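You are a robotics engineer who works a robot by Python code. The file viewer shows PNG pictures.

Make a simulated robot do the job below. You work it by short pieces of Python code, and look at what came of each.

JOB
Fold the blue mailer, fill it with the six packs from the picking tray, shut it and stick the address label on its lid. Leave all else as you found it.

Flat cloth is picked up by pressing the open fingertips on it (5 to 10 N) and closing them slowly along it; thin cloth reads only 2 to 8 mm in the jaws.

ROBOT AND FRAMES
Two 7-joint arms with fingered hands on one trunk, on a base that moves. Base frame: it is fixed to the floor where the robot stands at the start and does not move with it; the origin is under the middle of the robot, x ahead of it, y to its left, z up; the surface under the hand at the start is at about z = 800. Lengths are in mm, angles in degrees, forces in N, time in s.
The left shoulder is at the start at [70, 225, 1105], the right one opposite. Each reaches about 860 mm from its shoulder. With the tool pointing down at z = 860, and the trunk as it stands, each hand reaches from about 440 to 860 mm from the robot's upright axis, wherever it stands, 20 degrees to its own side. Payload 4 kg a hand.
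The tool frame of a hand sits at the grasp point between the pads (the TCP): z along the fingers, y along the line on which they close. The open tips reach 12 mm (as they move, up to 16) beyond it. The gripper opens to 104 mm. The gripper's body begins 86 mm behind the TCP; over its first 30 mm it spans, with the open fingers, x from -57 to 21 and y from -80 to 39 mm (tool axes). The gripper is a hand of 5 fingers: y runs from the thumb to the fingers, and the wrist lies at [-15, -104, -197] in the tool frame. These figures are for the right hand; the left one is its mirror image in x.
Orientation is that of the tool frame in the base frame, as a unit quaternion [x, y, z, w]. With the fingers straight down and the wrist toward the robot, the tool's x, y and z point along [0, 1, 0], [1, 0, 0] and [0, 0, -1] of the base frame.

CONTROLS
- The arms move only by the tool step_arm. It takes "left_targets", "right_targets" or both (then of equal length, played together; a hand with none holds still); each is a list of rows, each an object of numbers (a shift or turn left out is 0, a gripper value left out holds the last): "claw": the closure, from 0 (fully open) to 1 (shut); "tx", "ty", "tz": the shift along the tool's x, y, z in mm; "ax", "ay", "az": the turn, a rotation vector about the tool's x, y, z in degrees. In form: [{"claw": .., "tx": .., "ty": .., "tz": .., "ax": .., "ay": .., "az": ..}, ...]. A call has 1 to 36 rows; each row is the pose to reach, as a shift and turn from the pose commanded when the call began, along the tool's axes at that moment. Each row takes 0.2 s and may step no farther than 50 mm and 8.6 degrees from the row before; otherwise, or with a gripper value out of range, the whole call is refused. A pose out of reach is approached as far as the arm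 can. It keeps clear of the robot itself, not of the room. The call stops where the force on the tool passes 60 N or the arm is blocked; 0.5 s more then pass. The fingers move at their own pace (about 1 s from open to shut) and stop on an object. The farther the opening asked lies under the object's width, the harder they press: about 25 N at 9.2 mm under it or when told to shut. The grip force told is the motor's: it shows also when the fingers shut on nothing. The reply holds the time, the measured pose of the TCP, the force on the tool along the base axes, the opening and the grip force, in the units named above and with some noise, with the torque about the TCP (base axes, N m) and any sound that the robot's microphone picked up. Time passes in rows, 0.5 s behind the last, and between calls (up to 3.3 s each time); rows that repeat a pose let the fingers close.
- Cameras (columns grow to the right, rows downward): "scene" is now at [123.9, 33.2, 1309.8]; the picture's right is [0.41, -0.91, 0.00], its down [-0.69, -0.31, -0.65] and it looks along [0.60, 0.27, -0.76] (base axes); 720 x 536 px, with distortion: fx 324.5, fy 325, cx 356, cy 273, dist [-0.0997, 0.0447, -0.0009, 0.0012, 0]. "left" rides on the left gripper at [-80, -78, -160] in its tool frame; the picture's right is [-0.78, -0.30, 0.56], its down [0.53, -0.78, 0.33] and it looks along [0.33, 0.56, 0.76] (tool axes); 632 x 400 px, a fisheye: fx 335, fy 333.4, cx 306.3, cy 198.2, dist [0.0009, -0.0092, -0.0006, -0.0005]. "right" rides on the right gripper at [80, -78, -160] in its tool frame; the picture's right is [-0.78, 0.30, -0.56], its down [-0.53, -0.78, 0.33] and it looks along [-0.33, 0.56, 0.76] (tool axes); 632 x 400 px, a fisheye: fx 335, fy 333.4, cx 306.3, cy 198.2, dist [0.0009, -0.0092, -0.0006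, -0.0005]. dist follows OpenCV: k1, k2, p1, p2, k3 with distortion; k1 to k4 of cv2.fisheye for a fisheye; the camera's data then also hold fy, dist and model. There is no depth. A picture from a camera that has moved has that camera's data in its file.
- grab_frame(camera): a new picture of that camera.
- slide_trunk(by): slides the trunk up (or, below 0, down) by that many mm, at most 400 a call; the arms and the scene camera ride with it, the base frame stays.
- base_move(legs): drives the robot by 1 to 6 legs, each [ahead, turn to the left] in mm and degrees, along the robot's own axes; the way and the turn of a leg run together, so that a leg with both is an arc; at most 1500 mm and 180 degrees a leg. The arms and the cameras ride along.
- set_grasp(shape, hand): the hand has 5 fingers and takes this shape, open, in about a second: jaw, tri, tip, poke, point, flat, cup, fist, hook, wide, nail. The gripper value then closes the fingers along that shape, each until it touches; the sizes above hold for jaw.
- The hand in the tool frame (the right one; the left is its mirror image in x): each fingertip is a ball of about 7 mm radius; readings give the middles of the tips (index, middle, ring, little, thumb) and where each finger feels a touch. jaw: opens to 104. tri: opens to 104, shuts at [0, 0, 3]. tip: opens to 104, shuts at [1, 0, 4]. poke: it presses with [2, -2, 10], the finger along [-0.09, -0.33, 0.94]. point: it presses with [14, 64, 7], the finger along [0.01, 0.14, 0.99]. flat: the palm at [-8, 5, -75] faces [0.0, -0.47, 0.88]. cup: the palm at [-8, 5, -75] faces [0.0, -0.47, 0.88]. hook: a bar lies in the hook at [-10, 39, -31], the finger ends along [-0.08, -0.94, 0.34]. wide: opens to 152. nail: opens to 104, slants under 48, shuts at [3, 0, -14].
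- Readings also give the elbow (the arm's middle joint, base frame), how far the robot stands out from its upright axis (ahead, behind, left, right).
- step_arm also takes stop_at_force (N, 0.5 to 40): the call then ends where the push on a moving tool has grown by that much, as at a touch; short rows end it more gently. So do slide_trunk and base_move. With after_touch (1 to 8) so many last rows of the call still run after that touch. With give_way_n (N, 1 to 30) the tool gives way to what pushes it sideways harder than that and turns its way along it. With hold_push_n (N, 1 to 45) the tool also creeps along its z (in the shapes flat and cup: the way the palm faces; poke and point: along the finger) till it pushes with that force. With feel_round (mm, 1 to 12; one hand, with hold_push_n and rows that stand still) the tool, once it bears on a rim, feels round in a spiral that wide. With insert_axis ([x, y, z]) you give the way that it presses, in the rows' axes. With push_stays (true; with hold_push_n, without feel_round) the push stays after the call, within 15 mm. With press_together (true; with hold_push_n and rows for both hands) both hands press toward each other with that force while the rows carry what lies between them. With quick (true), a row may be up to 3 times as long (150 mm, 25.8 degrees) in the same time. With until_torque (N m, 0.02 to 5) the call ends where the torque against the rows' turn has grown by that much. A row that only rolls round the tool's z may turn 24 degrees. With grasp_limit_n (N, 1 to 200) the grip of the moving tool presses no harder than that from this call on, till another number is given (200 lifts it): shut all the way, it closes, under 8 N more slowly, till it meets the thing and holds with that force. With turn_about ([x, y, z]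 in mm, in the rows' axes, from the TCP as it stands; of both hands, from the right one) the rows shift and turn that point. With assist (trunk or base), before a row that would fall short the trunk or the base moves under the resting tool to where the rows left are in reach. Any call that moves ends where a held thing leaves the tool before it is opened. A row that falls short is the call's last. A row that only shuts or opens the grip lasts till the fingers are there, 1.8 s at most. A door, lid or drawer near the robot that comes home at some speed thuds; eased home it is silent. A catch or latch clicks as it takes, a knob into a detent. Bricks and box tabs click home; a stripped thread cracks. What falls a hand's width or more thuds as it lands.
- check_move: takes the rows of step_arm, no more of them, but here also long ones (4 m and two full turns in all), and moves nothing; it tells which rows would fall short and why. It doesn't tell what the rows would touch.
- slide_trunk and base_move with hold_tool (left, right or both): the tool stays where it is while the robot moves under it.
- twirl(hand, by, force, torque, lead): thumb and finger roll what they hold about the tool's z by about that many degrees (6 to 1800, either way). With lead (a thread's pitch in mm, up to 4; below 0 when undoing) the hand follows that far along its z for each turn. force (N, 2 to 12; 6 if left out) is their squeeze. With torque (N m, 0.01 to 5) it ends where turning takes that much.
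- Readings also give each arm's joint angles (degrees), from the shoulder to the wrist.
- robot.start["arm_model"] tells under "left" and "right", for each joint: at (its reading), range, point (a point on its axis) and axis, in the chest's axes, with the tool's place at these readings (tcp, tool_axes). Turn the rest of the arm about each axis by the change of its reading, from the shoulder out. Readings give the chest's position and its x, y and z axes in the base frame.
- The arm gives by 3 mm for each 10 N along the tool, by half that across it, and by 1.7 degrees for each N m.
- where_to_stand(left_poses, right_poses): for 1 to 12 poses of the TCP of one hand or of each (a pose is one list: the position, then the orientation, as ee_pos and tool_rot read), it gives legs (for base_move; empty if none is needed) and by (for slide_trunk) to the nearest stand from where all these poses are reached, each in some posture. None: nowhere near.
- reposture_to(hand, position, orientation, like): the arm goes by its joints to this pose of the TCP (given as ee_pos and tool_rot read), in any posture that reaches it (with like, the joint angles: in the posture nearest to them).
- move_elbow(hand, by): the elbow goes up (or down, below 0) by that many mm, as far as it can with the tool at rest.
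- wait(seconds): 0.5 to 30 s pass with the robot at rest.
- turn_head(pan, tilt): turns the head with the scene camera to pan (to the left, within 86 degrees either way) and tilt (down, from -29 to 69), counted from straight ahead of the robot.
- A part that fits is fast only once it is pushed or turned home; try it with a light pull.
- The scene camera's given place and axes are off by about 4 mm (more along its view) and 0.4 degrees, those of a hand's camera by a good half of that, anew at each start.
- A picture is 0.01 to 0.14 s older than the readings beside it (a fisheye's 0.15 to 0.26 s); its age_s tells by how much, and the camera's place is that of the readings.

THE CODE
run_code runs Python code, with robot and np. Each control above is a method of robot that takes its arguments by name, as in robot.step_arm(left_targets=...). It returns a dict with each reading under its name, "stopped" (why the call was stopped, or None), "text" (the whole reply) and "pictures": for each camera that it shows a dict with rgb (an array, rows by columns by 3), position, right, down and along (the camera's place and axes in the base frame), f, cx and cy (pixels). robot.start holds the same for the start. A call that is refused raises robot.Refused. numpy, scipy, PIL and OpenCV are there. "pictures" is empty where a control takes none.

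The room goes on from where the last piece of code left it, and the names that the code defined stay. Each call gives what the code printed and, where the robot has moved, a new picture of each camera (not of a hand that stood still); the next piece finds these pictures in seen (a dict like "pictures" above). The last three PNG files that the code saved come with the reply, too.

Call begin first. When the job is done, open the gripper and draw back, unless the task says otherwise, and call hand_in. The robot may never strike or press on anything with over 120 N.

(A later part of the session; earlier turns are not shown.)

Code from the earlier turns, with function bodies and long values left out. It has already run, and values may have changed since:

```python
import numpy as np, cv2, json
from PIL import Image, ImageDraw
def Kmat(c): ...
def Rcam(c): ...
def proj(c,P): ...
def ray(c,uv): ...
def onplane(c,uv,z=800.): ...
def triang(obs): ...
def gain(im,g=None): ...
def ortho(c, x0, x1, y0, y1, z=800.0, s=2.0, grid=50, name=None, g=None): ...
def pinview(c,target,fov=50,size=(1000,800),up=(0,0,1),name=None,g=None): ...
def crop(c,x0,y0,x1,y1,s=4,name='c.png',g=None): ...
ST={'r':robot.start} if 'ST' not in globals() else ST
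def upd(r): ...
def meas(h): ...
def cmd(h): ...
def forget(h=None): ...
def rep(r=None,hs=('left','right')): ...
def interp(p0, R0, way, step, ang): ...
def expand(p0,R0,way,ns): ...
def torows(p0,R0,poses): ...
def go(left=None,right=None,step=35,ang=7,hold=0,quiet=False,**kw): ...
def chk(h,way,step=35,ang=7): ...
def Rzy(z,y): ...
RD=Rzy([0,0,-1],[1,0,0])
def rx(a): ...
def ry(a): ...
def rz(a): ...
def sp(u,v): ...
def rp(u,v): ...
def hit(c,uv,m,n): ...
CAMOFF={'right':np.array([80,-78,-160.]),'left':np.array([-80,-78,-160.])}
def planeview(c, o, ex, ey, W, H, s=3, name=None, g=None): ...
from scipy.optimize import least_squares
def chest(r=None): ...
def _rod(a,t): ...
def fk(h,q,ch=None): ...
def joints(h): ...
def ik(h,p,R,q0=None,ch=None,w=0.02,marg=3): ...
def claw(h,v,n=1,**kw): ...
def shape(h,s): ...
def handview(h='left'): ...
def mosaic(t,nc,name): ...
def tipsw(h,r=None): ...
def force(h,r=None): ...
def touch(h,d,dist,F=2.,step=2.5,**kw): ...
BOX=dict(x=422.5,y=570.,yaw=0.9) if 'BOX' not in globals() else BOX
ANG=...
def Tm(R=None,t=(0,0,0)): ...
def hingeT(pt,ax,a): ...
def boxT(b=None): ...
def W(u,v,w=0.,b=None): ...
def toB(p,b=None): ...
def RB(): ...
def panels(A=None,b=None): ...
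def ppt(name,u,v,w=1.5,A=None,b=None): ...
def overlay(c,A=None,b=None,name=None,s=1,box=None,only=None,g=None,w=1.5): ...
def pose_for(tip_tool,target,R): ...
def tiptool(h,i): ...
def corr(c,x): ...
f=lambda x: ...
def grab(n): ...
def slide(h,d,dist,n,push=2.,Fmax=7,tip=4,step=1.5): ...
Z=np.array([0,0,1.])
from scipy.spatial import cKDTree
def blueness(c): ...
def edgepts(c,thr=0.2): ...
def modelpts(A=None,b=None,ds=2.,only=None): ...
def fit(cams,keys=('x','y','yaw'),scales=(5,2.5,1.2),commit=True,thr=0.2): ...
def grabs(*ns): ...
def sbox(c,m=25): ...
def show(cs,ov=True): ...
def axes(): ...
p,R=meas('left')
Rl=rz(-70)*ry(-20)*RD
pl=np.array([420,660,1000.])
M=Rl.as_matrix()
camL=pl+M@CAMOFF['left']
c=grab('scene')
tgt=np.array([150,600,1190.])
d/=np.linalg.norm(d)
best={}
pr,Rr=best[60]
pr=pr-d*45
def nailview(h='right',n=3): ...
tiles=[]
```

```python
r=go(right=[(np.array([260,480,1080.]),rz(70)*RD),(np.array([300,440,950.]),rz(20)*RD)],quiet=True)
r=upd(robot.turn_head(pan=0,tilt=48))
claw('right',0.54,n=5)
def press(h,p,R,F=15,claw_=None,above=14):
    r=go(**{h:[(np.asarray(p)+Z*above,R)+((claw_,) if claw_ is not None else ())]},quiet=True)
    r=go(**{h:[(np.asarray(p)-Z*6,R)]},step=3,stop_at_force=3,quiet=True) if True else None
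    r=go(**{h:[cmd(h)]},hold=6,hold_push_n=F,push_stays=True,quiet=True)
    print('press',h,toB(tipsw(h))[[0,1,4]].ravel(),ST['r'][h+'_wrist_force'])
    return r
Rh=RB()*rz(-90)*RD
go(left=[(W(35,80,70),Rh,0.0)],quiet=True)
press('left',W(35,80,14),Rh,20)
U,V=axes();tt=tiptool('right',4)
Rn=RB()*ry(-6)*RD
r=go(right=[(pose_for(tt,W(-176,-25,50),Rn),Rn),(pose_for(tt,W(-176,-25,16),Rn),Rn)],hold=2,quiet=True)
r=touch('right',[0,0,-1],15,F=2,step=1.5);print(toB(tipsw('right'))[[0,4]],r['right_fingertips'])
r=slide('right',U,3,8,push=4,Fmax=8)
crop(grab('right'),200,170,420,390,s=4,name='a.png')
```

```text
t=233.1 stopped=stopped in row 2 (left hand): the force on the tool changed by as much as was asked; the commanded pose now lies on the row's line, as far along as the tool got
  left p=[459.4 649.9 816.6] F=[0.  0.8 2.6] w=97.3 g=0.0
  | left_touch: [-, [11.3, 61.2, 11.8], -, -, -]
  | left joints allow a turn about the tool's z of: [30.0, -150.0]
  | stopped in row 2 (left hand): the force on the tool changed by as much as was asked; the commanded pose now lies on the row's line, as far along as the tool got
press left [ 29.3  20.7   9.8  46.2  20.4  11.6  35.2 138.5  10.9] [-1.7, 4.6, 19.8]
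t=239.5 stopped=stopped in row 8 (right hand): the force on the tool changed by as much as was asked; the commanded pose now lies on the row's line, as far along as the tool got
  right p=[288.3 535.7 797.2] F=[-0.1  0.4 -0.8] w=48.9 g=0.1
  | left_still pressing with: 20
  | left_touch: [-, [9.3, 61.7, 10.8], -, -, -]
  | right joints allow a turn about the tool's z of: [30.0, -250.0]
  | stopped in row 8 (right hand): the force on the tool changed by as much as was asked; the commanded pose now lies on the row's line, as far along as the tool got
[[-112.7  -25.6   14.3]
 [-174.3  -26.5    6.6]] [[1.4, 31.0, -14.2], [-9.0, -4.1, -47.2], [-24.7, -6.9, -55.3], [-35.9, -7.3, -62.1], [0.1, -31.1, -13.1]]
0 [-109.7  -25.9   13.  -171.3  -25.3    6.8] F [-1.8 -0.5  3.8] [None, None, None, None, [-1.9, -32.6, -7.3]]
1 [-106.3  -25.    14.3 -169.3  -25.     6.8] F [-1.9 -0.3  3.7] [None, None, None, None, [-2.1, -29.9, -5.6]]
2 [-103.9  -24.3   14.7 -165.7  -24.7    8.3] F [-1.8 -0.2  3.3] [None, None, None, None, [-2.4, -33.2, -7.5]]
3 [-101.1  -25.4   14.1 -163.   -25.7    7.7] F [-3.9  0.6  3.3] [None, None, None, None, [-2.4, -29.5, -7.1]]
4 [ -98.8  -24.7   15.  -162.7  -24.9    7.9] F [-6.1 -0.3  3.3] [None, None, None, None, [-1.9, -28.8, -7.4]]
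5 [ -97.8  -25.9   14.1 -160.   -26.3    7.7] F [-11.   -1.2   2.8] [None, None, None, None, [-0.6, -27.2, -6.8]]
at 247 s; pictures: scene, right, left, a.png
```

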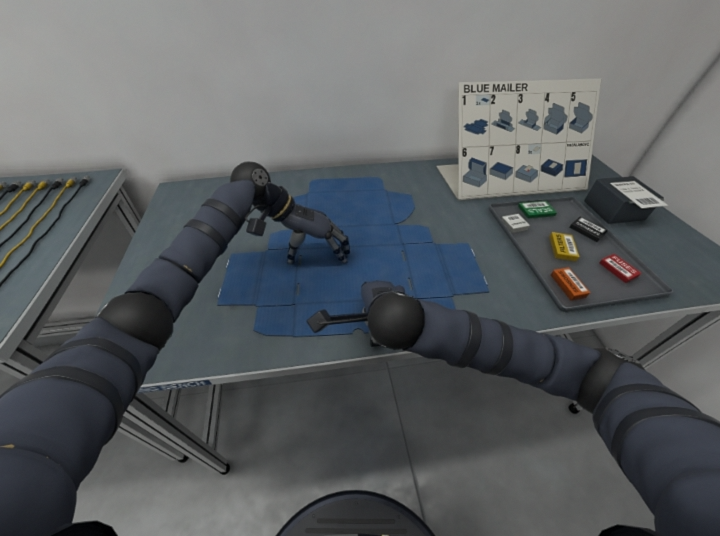

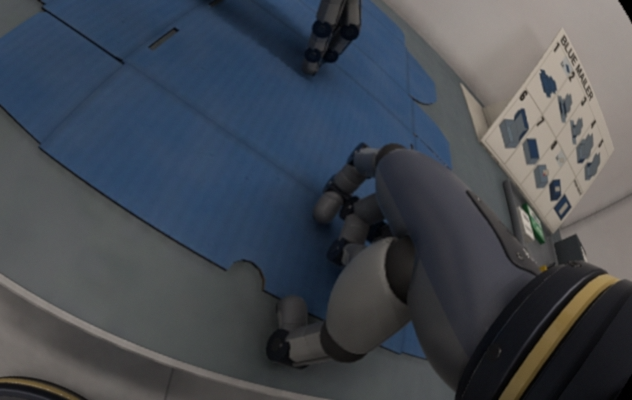

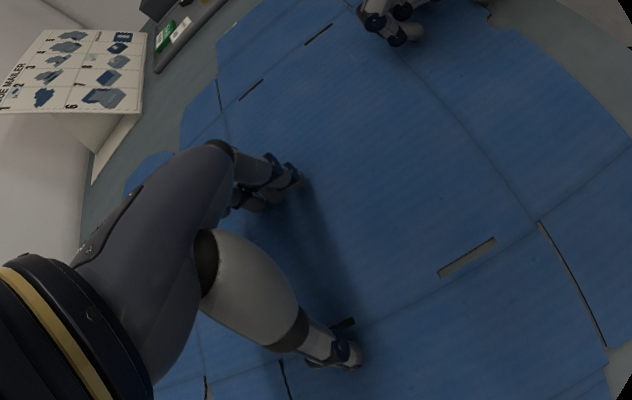

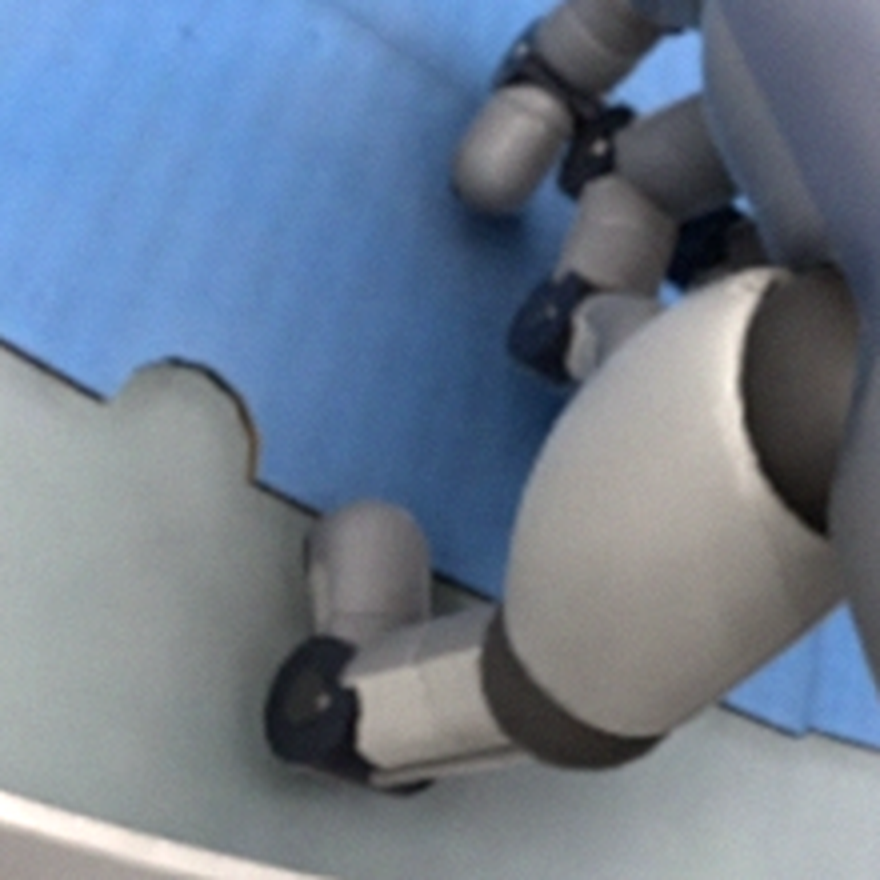

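```python
NAILT=np.array([-1.5,-26,-6.7])
def cpt_meas(h,t):
    p,R=meas(h);return p+R.apply(t)
r=upd(robot.wait(seconds=.5))
for i in range(22):
    cb=toB(cpt_meas('right',NAILT));th=np.arctan2(cb[2]-1.5,-(cb[0]+80.7))
    er=np.cos(th)*U-np.sin(th)*Z; et=np.sin(th)*U+np.cos(th)*Z   # er: toward hinge
    F=-force('right');N=F@er;T=F@et
    print(i,cb,'th %.1f N %.1f T %.2f'%(np.degrees(th),N,T),ST['r'].get('right_touch',[0]*5)[4])
    if i>1 and N<2: break
    p,R=cmd('right')
    dr=np.clip((11-N)*0.25,-1,1.5)
    r=go(right=[(p+et*2.5+er*dr,R)],step=1.5,hold=3,quiet=True)
cs=grabs();ANG['F']=np.degrees(th);show(cs)
```

```text
0 [-153.7  -28.9    0.6] th -0.7 N 11.9 T -3.39 [-1.1, -27.3, -6.9]
1 [-154.3  -29.3    2.2] th 0.5 N 11.0 T 0.56 [-1.5, -27.0, -5.8]
2 [-154.4  -29.5    2.3] th 0.6 N 11.3 T 0.84 [-1.9, -25.9, -6.4]
3 [-152.7  -29.7    6.4] th 3.9 N 7.8 T 1.45 [-2.2, -26.9, -6.4]
4 [-152.   -29.9    8.9] th 5.9 N 6.6 T 1.97 [-2.7, -27.3, -6.6]
5 [-151.9  -29.6   11.3] th 7.8 N 8.8 T 2.33 [-3.0, -27.9, -6.4]
6 [-151.5  -29.    13.2] th 9.4 N 10.1 T 2.30 [-1.4, -27.0, -5.9]
7 [-151.5  -29.1   15.9] th 11.5 N 11.0 T 3.24 [-2.3, -27.0, -5.0]
8 [-151.3  -30.6   17.6] th 12.9 N 9.6 T 3.09 [-1.8, -27.2, -6.0]
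9 [-149.3  -30.5   20.6] th 15.6 N 10.0 T 3.96 [-2.3, -28.1, -6.1]
10 [-148.1  -29.7   22. ] th 16.9 N 11.4 T 3.87 [-3.1, -26.8, -6.1]
11 [-148.2  -29.3   24.8] th 19.1 N 11.4 T 3.61 [-3.0, -27.2, -5.7]
12 [-147.8  -29.    28.8] th 22.1 N 10.0 T 4.23 [-1.9, -26.9, -5.9]
13 [-146.1  -29.8   29.3] th 23.0 N 11.2 T 3.90 [-2.6, -27.2, -6.0]
14 [-144.4  -29.3   32.1] th 25.6 N 11.5 T 4.19 [-2.8, -27.2, -4.9]
15 [-144.2  -30.    36.1] th 28.5 N 11.1 T 4.21 [-1.6, -27.8, -5.5]
16 [-143.1  -29.8   38.4] th 30.6 N 10.3 T 4.39 [-2.3, -27.0, -5.9]
17 [-142.3  -28.7   41.1] th 32.8 N 11.7 T 4.19 [-2.6, -27.3, -6.0]
18 [-140.1  -29.7   43.8] th 35.5 N 12.8 T 4.40 [-1.9, -25.8, -6.5]
19 [-140.7  -29.1   45.9] th 36.5 N 13.0 T 3.64 [-1.9, -24.1, -7.1]
20 [-138.2  -29.2   48.3] th 39.2 N 11.4 T 3.40 [-2.9, -22.3, -7.5]
21 [-136.3  -28.8   52.1] th 42.3 N 11.6 T 3.63 [-2.5, -21.9, -7.9]
at 278 s; pictures: scene, right, left, a.png, b.png
```

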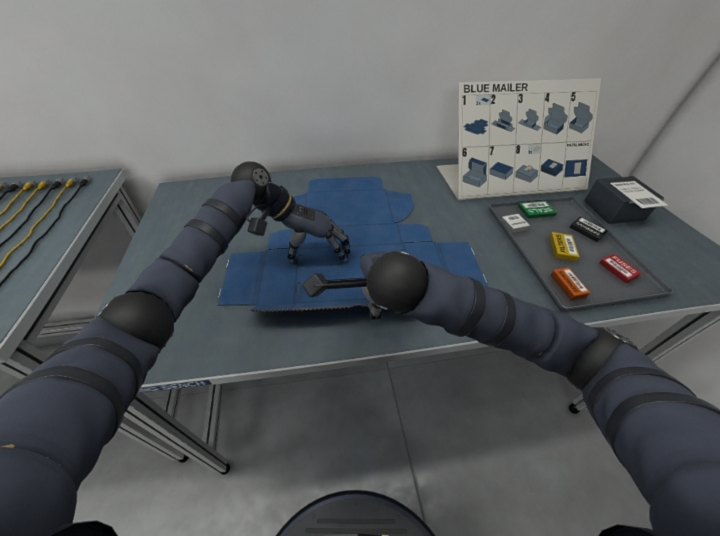

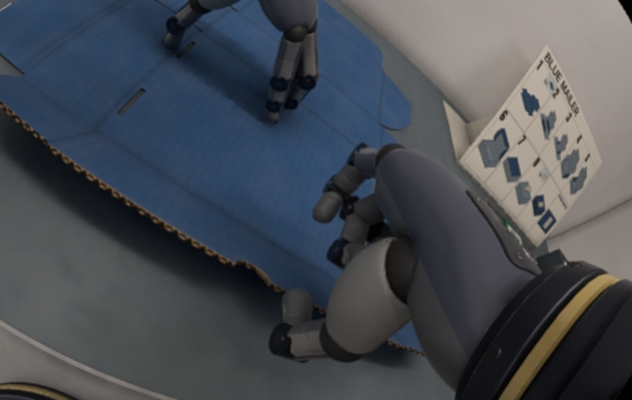

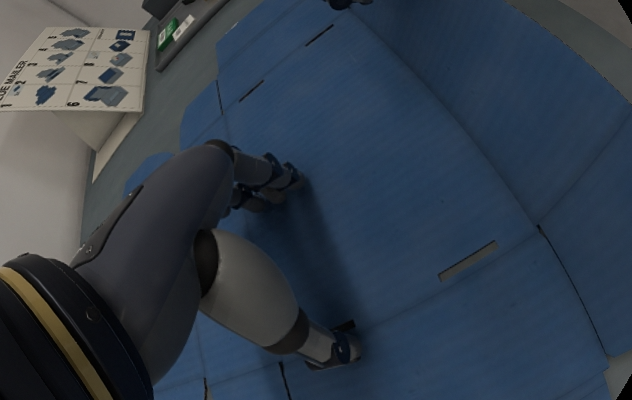

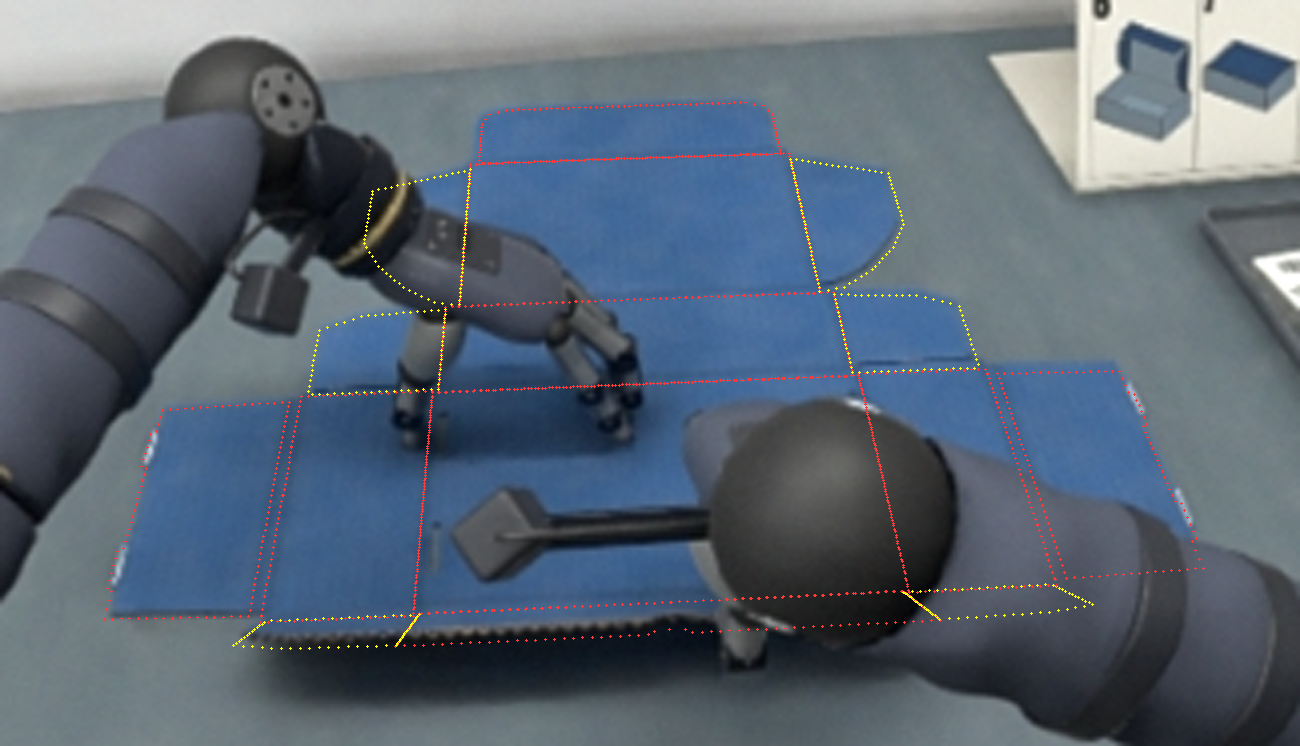

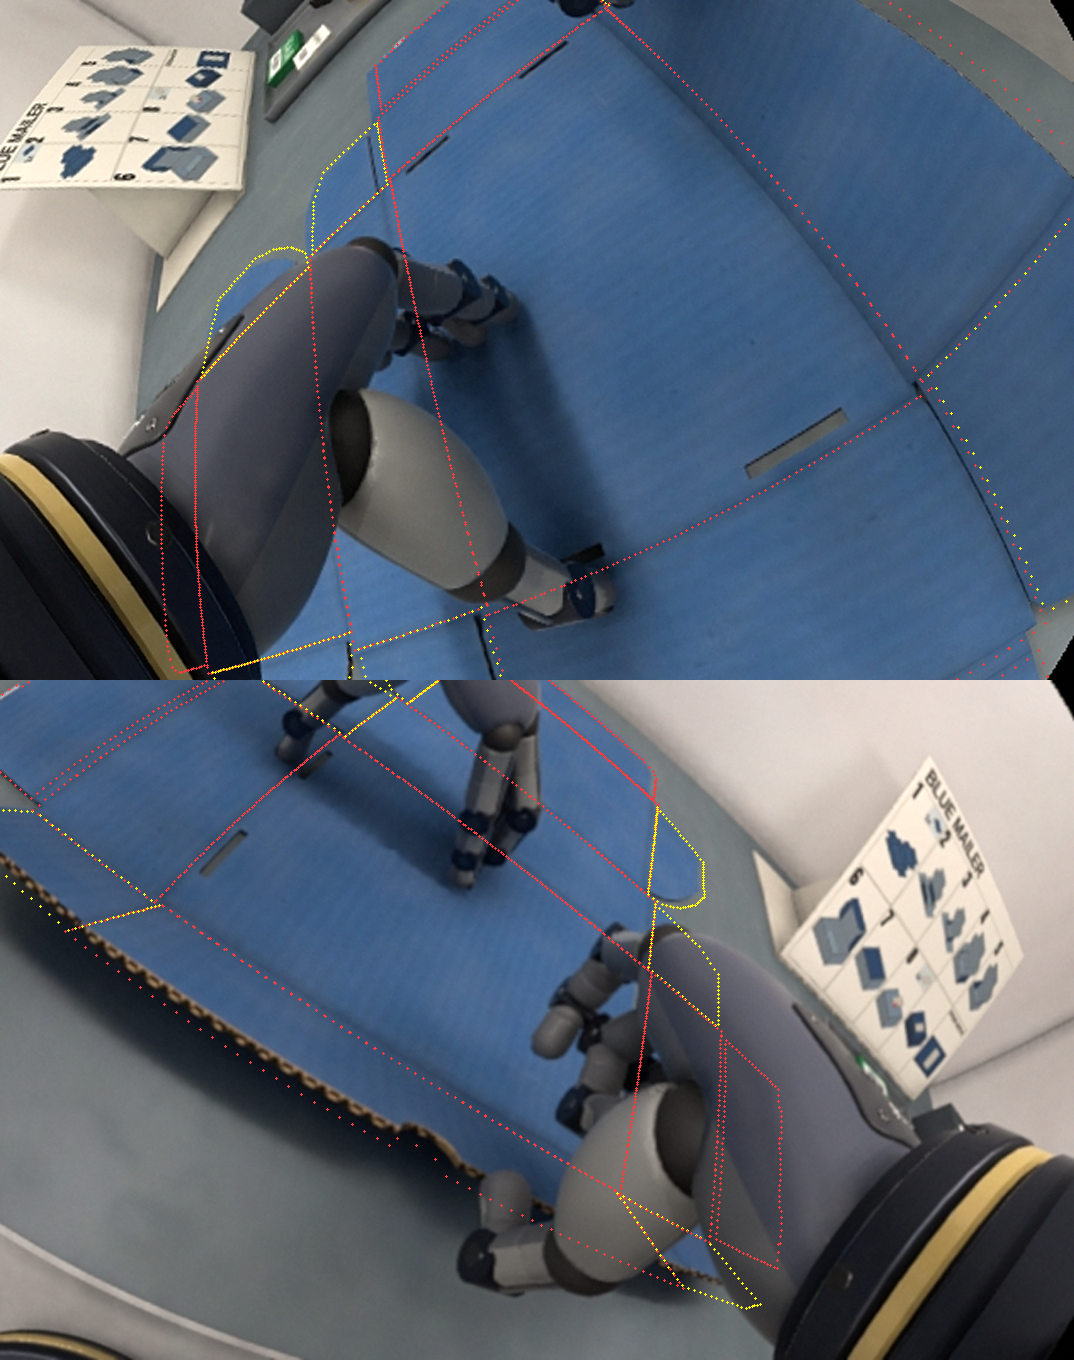

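```python
p,R=cmd('right')
r=go(right=[(p-U*8-Z*1,R),(p-U*22-Z*8,R),(p-U*40-Z*12,R)],step=3,hold=4)
cs=grabs();ANG['F']=25;BOX['x']+=6;BOX['yaw']+=.7
fit(cs,('x','y','yaw','F'),scales=(8,4,2,1.2));show(cs)
```

```text
t=284.0 stopped=None
  right p=[285.5 534.6 836.3] F=[0.5 0.3 0. ] w=49.0 g=0.1
  | left_mean force: [2.17, -0.06, 20.48]
  | left_still pressing with: 20
  | left_touch: [-, [8.5, 62.1, 11.2], -, -, [-3.3, -61.5, 8.9]]
  | right_mean force: [0.04, 0.31, 0.17]
  | right joints allow a turn about the tool's z of: [20.0, -250.0]
fit {'x': 433.3, 'y': 569.2, 'yaw': 3.6, 'F': 27.1} n [971, 1208, 1216] med 0.61
at 284 s; pictures: scene, right, a.png, b.png
```

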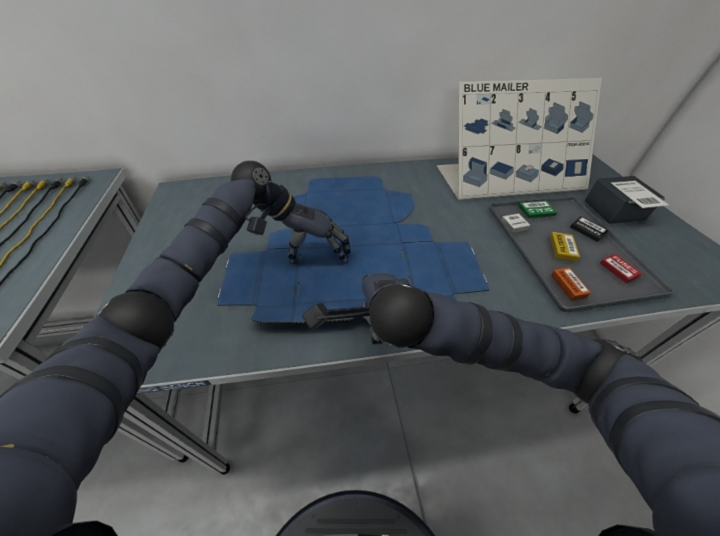

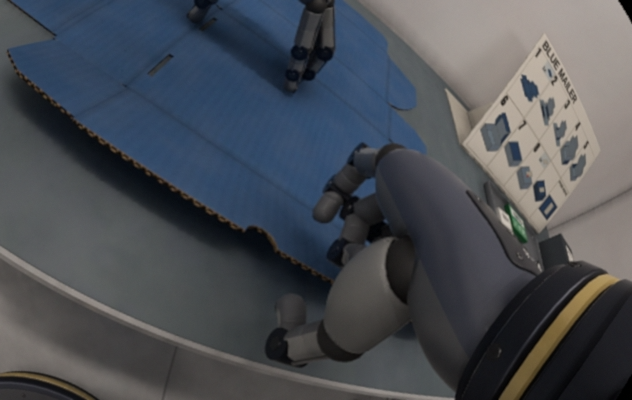

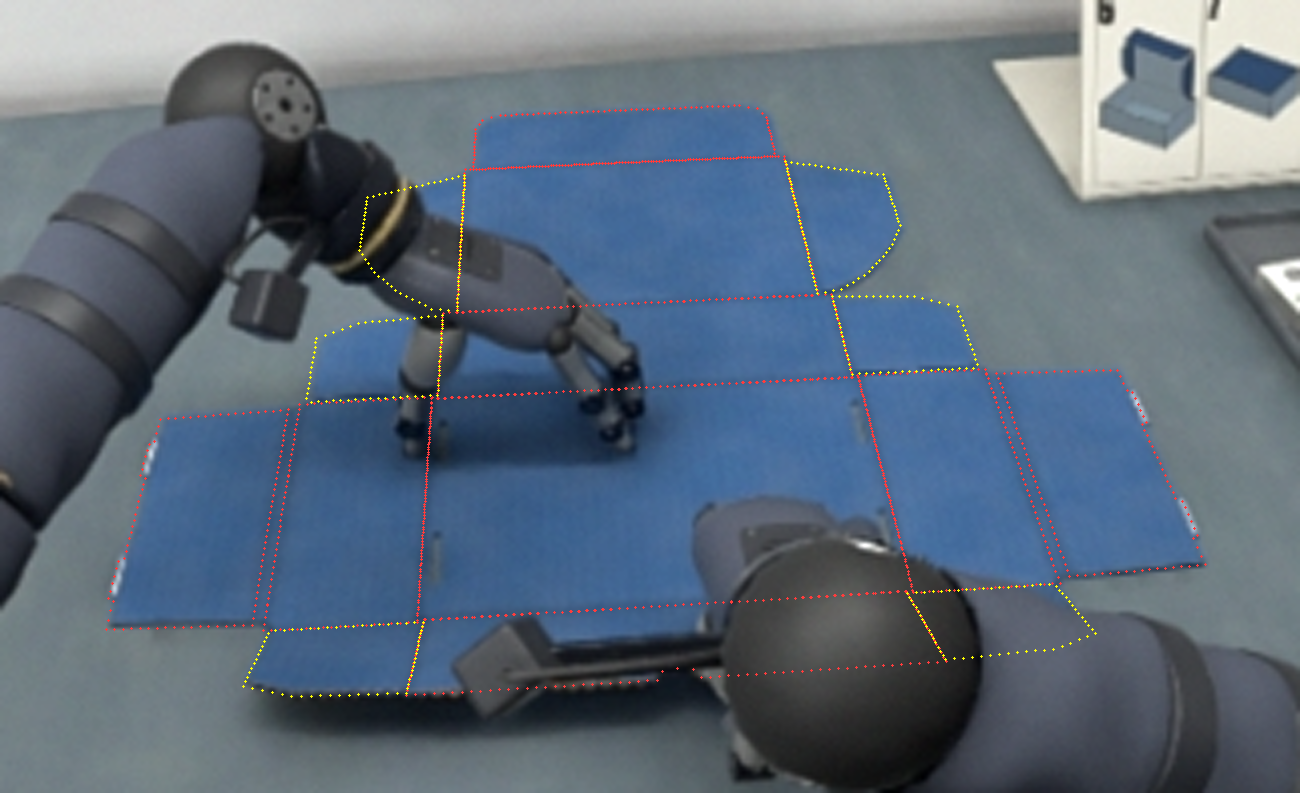

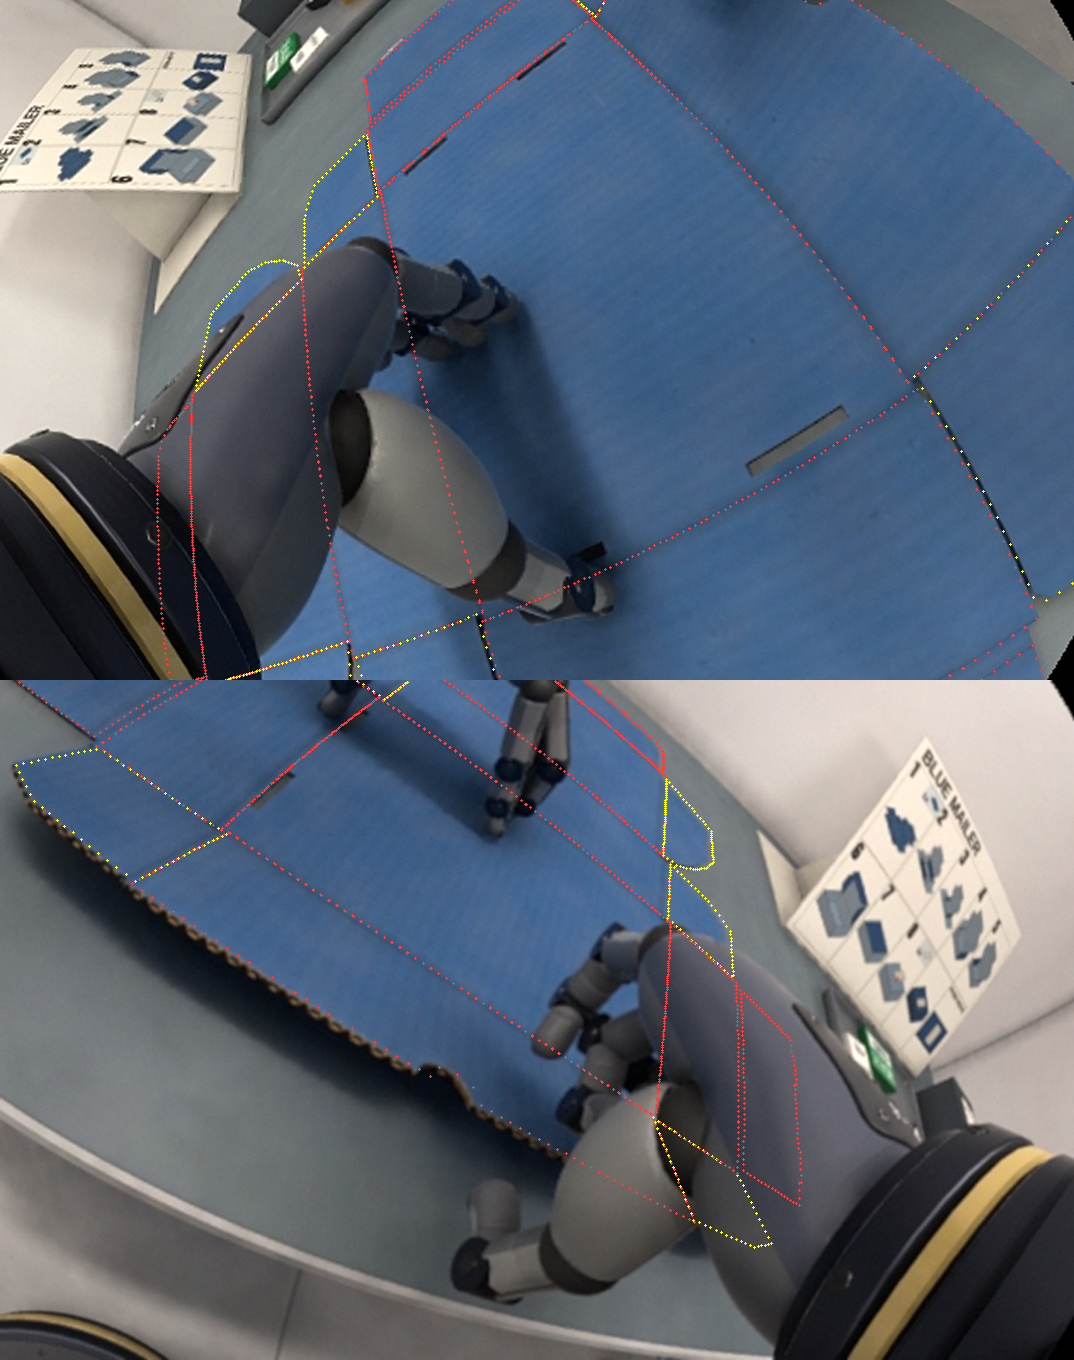

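```python
U,V=axes();tt=np.array([0.5,-31.5,-13.3])
def Rp(a): return RB()*ry(-a)*RD
vv=-42
way=[(pose_for(tt,W(-180,vv,35),Rp(20)),Rp(20)),(pose_for(tt,W(-168,vv,15),Rp(20)),Rp(20)),(pose_for(tt,W(-146,vv,16),Rp(20)),Rp(20))]
r=go(right=way,step=8,hold=2,quiet=True);print(toB(tipsw('right'))[[0,4]],force('right'),r.get('right_touch'))
def fpose(a,rad=62):
    R=Rp(np.interp(a,[27,90],[20,3]))
    return (pose_for(tt,ppt('F',-80.7-rad,vv,-7.5,dict(F=a)),R),R)
for seg in ([27,35,45,55,65],[75,85,95],[100,105]):
    r=go(right=[fpose(a) for a in seg],step=5,hold=2,quiet=True)
    print(seg[-1],toB(tipsw('right'))[4],force('right'),force('left'),r.get('right_touch'))
    if np.linalg.norm(force('right'))>12: break
r=go(right=[fpose(a) for a in (95,85,75)],step=5,hold=2,quiet=True);print(force('right'))
p,R=cmd('right');r=go(right=[(p+Z*60,R),(p+Z*70-V*150,rz(50)*RD)],step=20,hold=2,quiet=True)
cs=grabs();ANG['F']=85
fit(cs,('x','y','yaw','F'),scales=(6,3,1.2));show(cs)
```

```text
[[ -83.8  -41.5   37.9]
 [-142.2  -41.6   16.3]] [-0.1 -0.1  0.1] None
65 [-113.3  -40.8   51.4] [-3.  -0.3 -4.4] [ 3.1  0.7 20.7] [None, None, None, None, [1.1, -25.7, -15.9]]
95 [-82.3 -42.6  66.7] [-4.  -0.3 -1.7] [ 3.  1. 20.] [None, None, None, None, [-0.7, -27.1, -11.0]]
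105 [-72.9 -41.4  64.4] [-4.2 -0.2 -0.6] [ 3.8  0.  19.9] [None, None, None, None, [-2.2, -27.0, -5.9]]
[-0.4 -0.   0.3]
fit {'x': 434.2, 'y': 566.1, 'yaw': 3.5, 'F': 71.3} n [1348, 1157, 1045] med 0.65
at 302 s; pictures: scene, right, a.png, b.png
```

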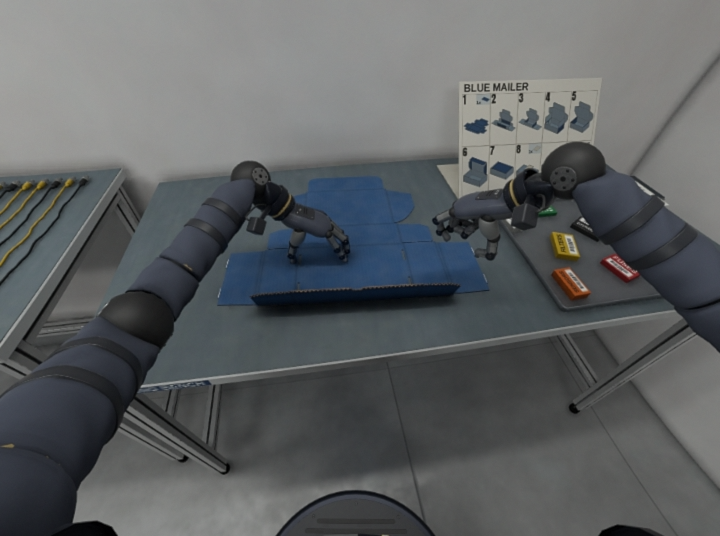

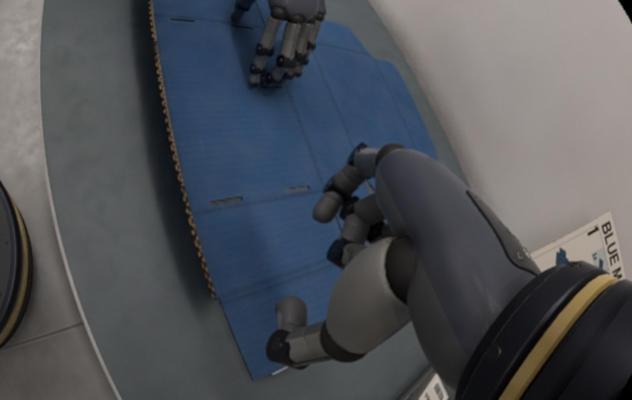

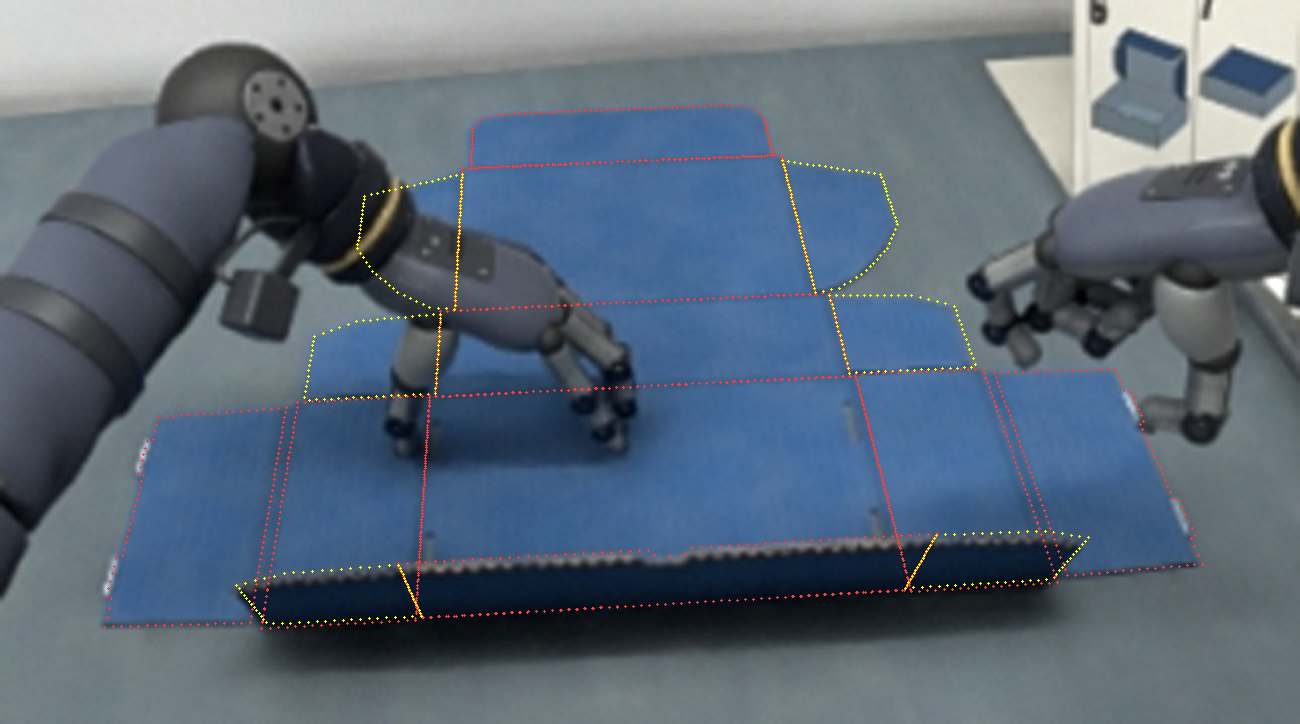

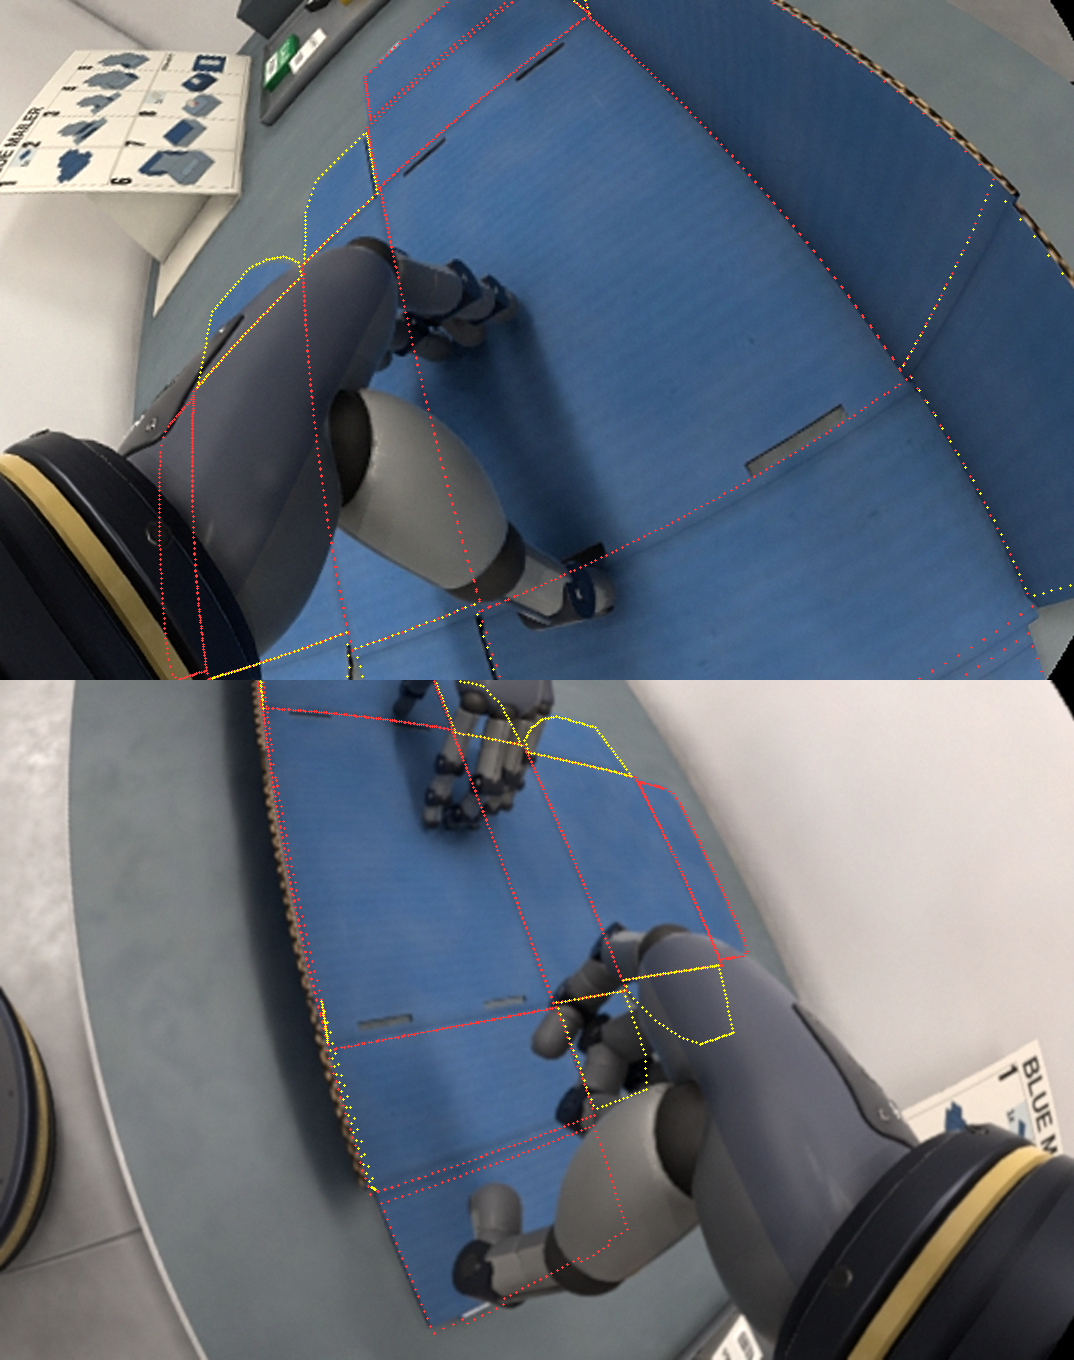

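```python
lib6=r'''
def modelpts(A=None,b=None,ds=2.,only=None,cam=None,P=None):
    out=[]
    for k,(T,pl) in (P or panels(A,b)).items():
        if only and k not in only: continue
        w=1.5
        if cam is not None: w=3. if (np.asarray(cam['position'])-(T@[pl[0][0],pl[0][1],1.5,1])[:3])@T[:3,2]>0 else 0.
        key=(k,ds)
        if key not in _MP:
            pl2=np.array(list(pl)+[pl[0]],float)
            _MP[key]=np.vstack([np.linspace(pl2[i],pl2[i+1],max(2,int(np.linalg.norm(pl2[i+1]-pl2[i])/ds))) for i in range(len(pl))])
        L=_MP[key];out.append(L@T[:3,:2].T+w*T[:3,2]+T[:3,3])
    return np.vstack(out)
_MP={}
def fit(cams,keys=('x','y','yaw'),scales=(5,2.5,1.2),commit=True,thr=0.2,only=None):
    E=[edgepts(c,thr) for c in cams]
    def un(x):
        A=dict(ANG);b=dict(BOX)
        for k,v in zip(keys,x): (A if k in ANG else b)[k]=float(v)
        return A,b
    x=np.array([ANG[k] if k in ANG else BOX.get(k,0) for k in keys],float)
    for sc in scales:
      for it in range(4):
        P=panels(*un(x));sel=[]
        for c,e in zip(cams,E):
            uv=proj(c,modelpts(P=P,cam=c,only=only));d,i=cKDTree(uv).query(e);ok=d<sc*3
            i=i[ok];t=uv[np.minimum(i+1,len(uv)-1)]-uv[np.maximum(i-1,0)];nn=np.c_[-t[:,1],t[:,0]]/(np.linalg.norm(t,axis=1,keepdims=True)+1e-9)
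            sel.append((e[ok],i,nn))
        x0=x.copy()
        def f(x):
            P=panels(*un(x))
            return np.concatenate([np.clip(((proj(c,modelpts(P=P,cam=c,only=only)[i])-e)*nn).sum(1),-50,50) for c,(e,i,nn) in zip(cams,sel)]+[(x-x0)*0.1])
        s=least_squares(f,x,loss='cauchy',f_scale=sc,max_nfev=4);x=s.x
    if commit:
        A,b=un(x);ANG.update(A);BOX.update(b)
    print('fit',{k:round(float(v),1) for k,v in zip(keys,x)},'n',[len(a[0]) for a in sel],'med %.2f'%np.median(abs(s.fun)))
    return x
def overlay(c,A=None,b=None,name=None,s=1,box=None,only=None,g=None):
    im=gain(c['rgb'],g);x0=y0=0
    if box: x0,y0,x1,y1=box;im=im[y0:y1,x0:x1]
    im=np.ascontiguousarray(cv2.resize(im,None,fx=s,fy=s,interpolation=cv2.INTER_CUBIC))
    P=panels(A,b)
    for k in P:
        if only and k not in only: continue
        for u,v in (proj(c,modelpts(P=P,ds=6,only=[k],cam=c))-[x0,y0]+.5)*s-.5:
            if 0<=u<im.shape[1] and 0<=v<im.shape[0]: cv2.circle(im,(int(round(u)),int(round(v))),1,(255,60,60) if k[0] not in 'ed' else (255,255,0),-1)
    if name: Image.fromarray(im).save(name)
    return im
def show(cs,ov=True,wd=1000):
    c=cs[0];bx=sbox(c,15);s=min(5,wd/(bx[2]-bx[0]),750/(bx[3]-bx[1]))
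    overlay(c,name='a.png',s=s,box=bx,only=None if ov else ['none'])
    if len(cs)>1: mosaic([overlay(c,s=1.15 if len(cs)>2 else 1.6,only=None if ov else ['none']) for c in cs[1:]],len(cs)-1,'b.png')
'''
open('lib6.py','w').write(lib6); exec(lib6)
fit(cs,('x','y','yaw','F'))
r=upd(robot.wait(seconds=20));cs=grabs();fit(cs,('x','y','yaw','F'))
U,V=axes()
p,R=fpose(55)
r=go(right=[(p+Z*70,R),(p,R)],step=25,quiet=True)
for seg in ([65,75,85,95,105,115],[122,127]):
    r=go(right=[fpose(a) for a in seg],step=5,hold=2,quiet=True)
    print(seg[-1],toB(tipsw('right'))[4],force('right'),force('left'),r.get('right_touch'))
    if np.linalg.norm(force('right'))>12: break
cs=grabs();ANG['F']=127;fit(cs,('F',))
r=go(right=[fpose(a) for a in (115,105,95,85,75)],step=5,hold=2,quiet=True);print(force('right'))
p,R=cmd('right');r=go(right=[(p+Z*60,R),(p+Z*70-V*150+U*50,rz(50)*RD)],step=20,hold=2,quiet=True)
cs=grabs();ANG['F']=86
fit(cs,('x','y','yaw','F'),scales=(6,3,1.2));show(cs)
```

```text
fit {'x': 432.0, 'y': 566.4, 'yaw': 3.6, 'F': 72.6} n [1439, 1095, 1034] med 0.71
fit {'x': 431.9, 'y': 566.2, 'yaw': 3.6, 'F': 72.6} n [1447, 1089, 1033] med 0.72
115 [-61.5 -41.9  63.9] [-4.  -0.4  0.5] [ 3.1  0.5 19.9] [None, None, None, None, [-2.1, -26.7, -6.0]]
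127 [-48.9 -42.   58.5] [-4.2  0.   1. ] [ 3.5  0.8 19.9] [None, None, None, None, [-3.2, -26.8, -6.7]]
fit {'F': 129.1} n [813, 1981, 1955] med 0.99
[ 0.5  0.  -0.3]
fit {'x': 432.9, 'y': 570.1, 'yaw': 3.6, 'F': 89.9} n [1341, 1351, 1609] med 0.66
at 341 s; pictures: scene, right, a.png, b.png
```

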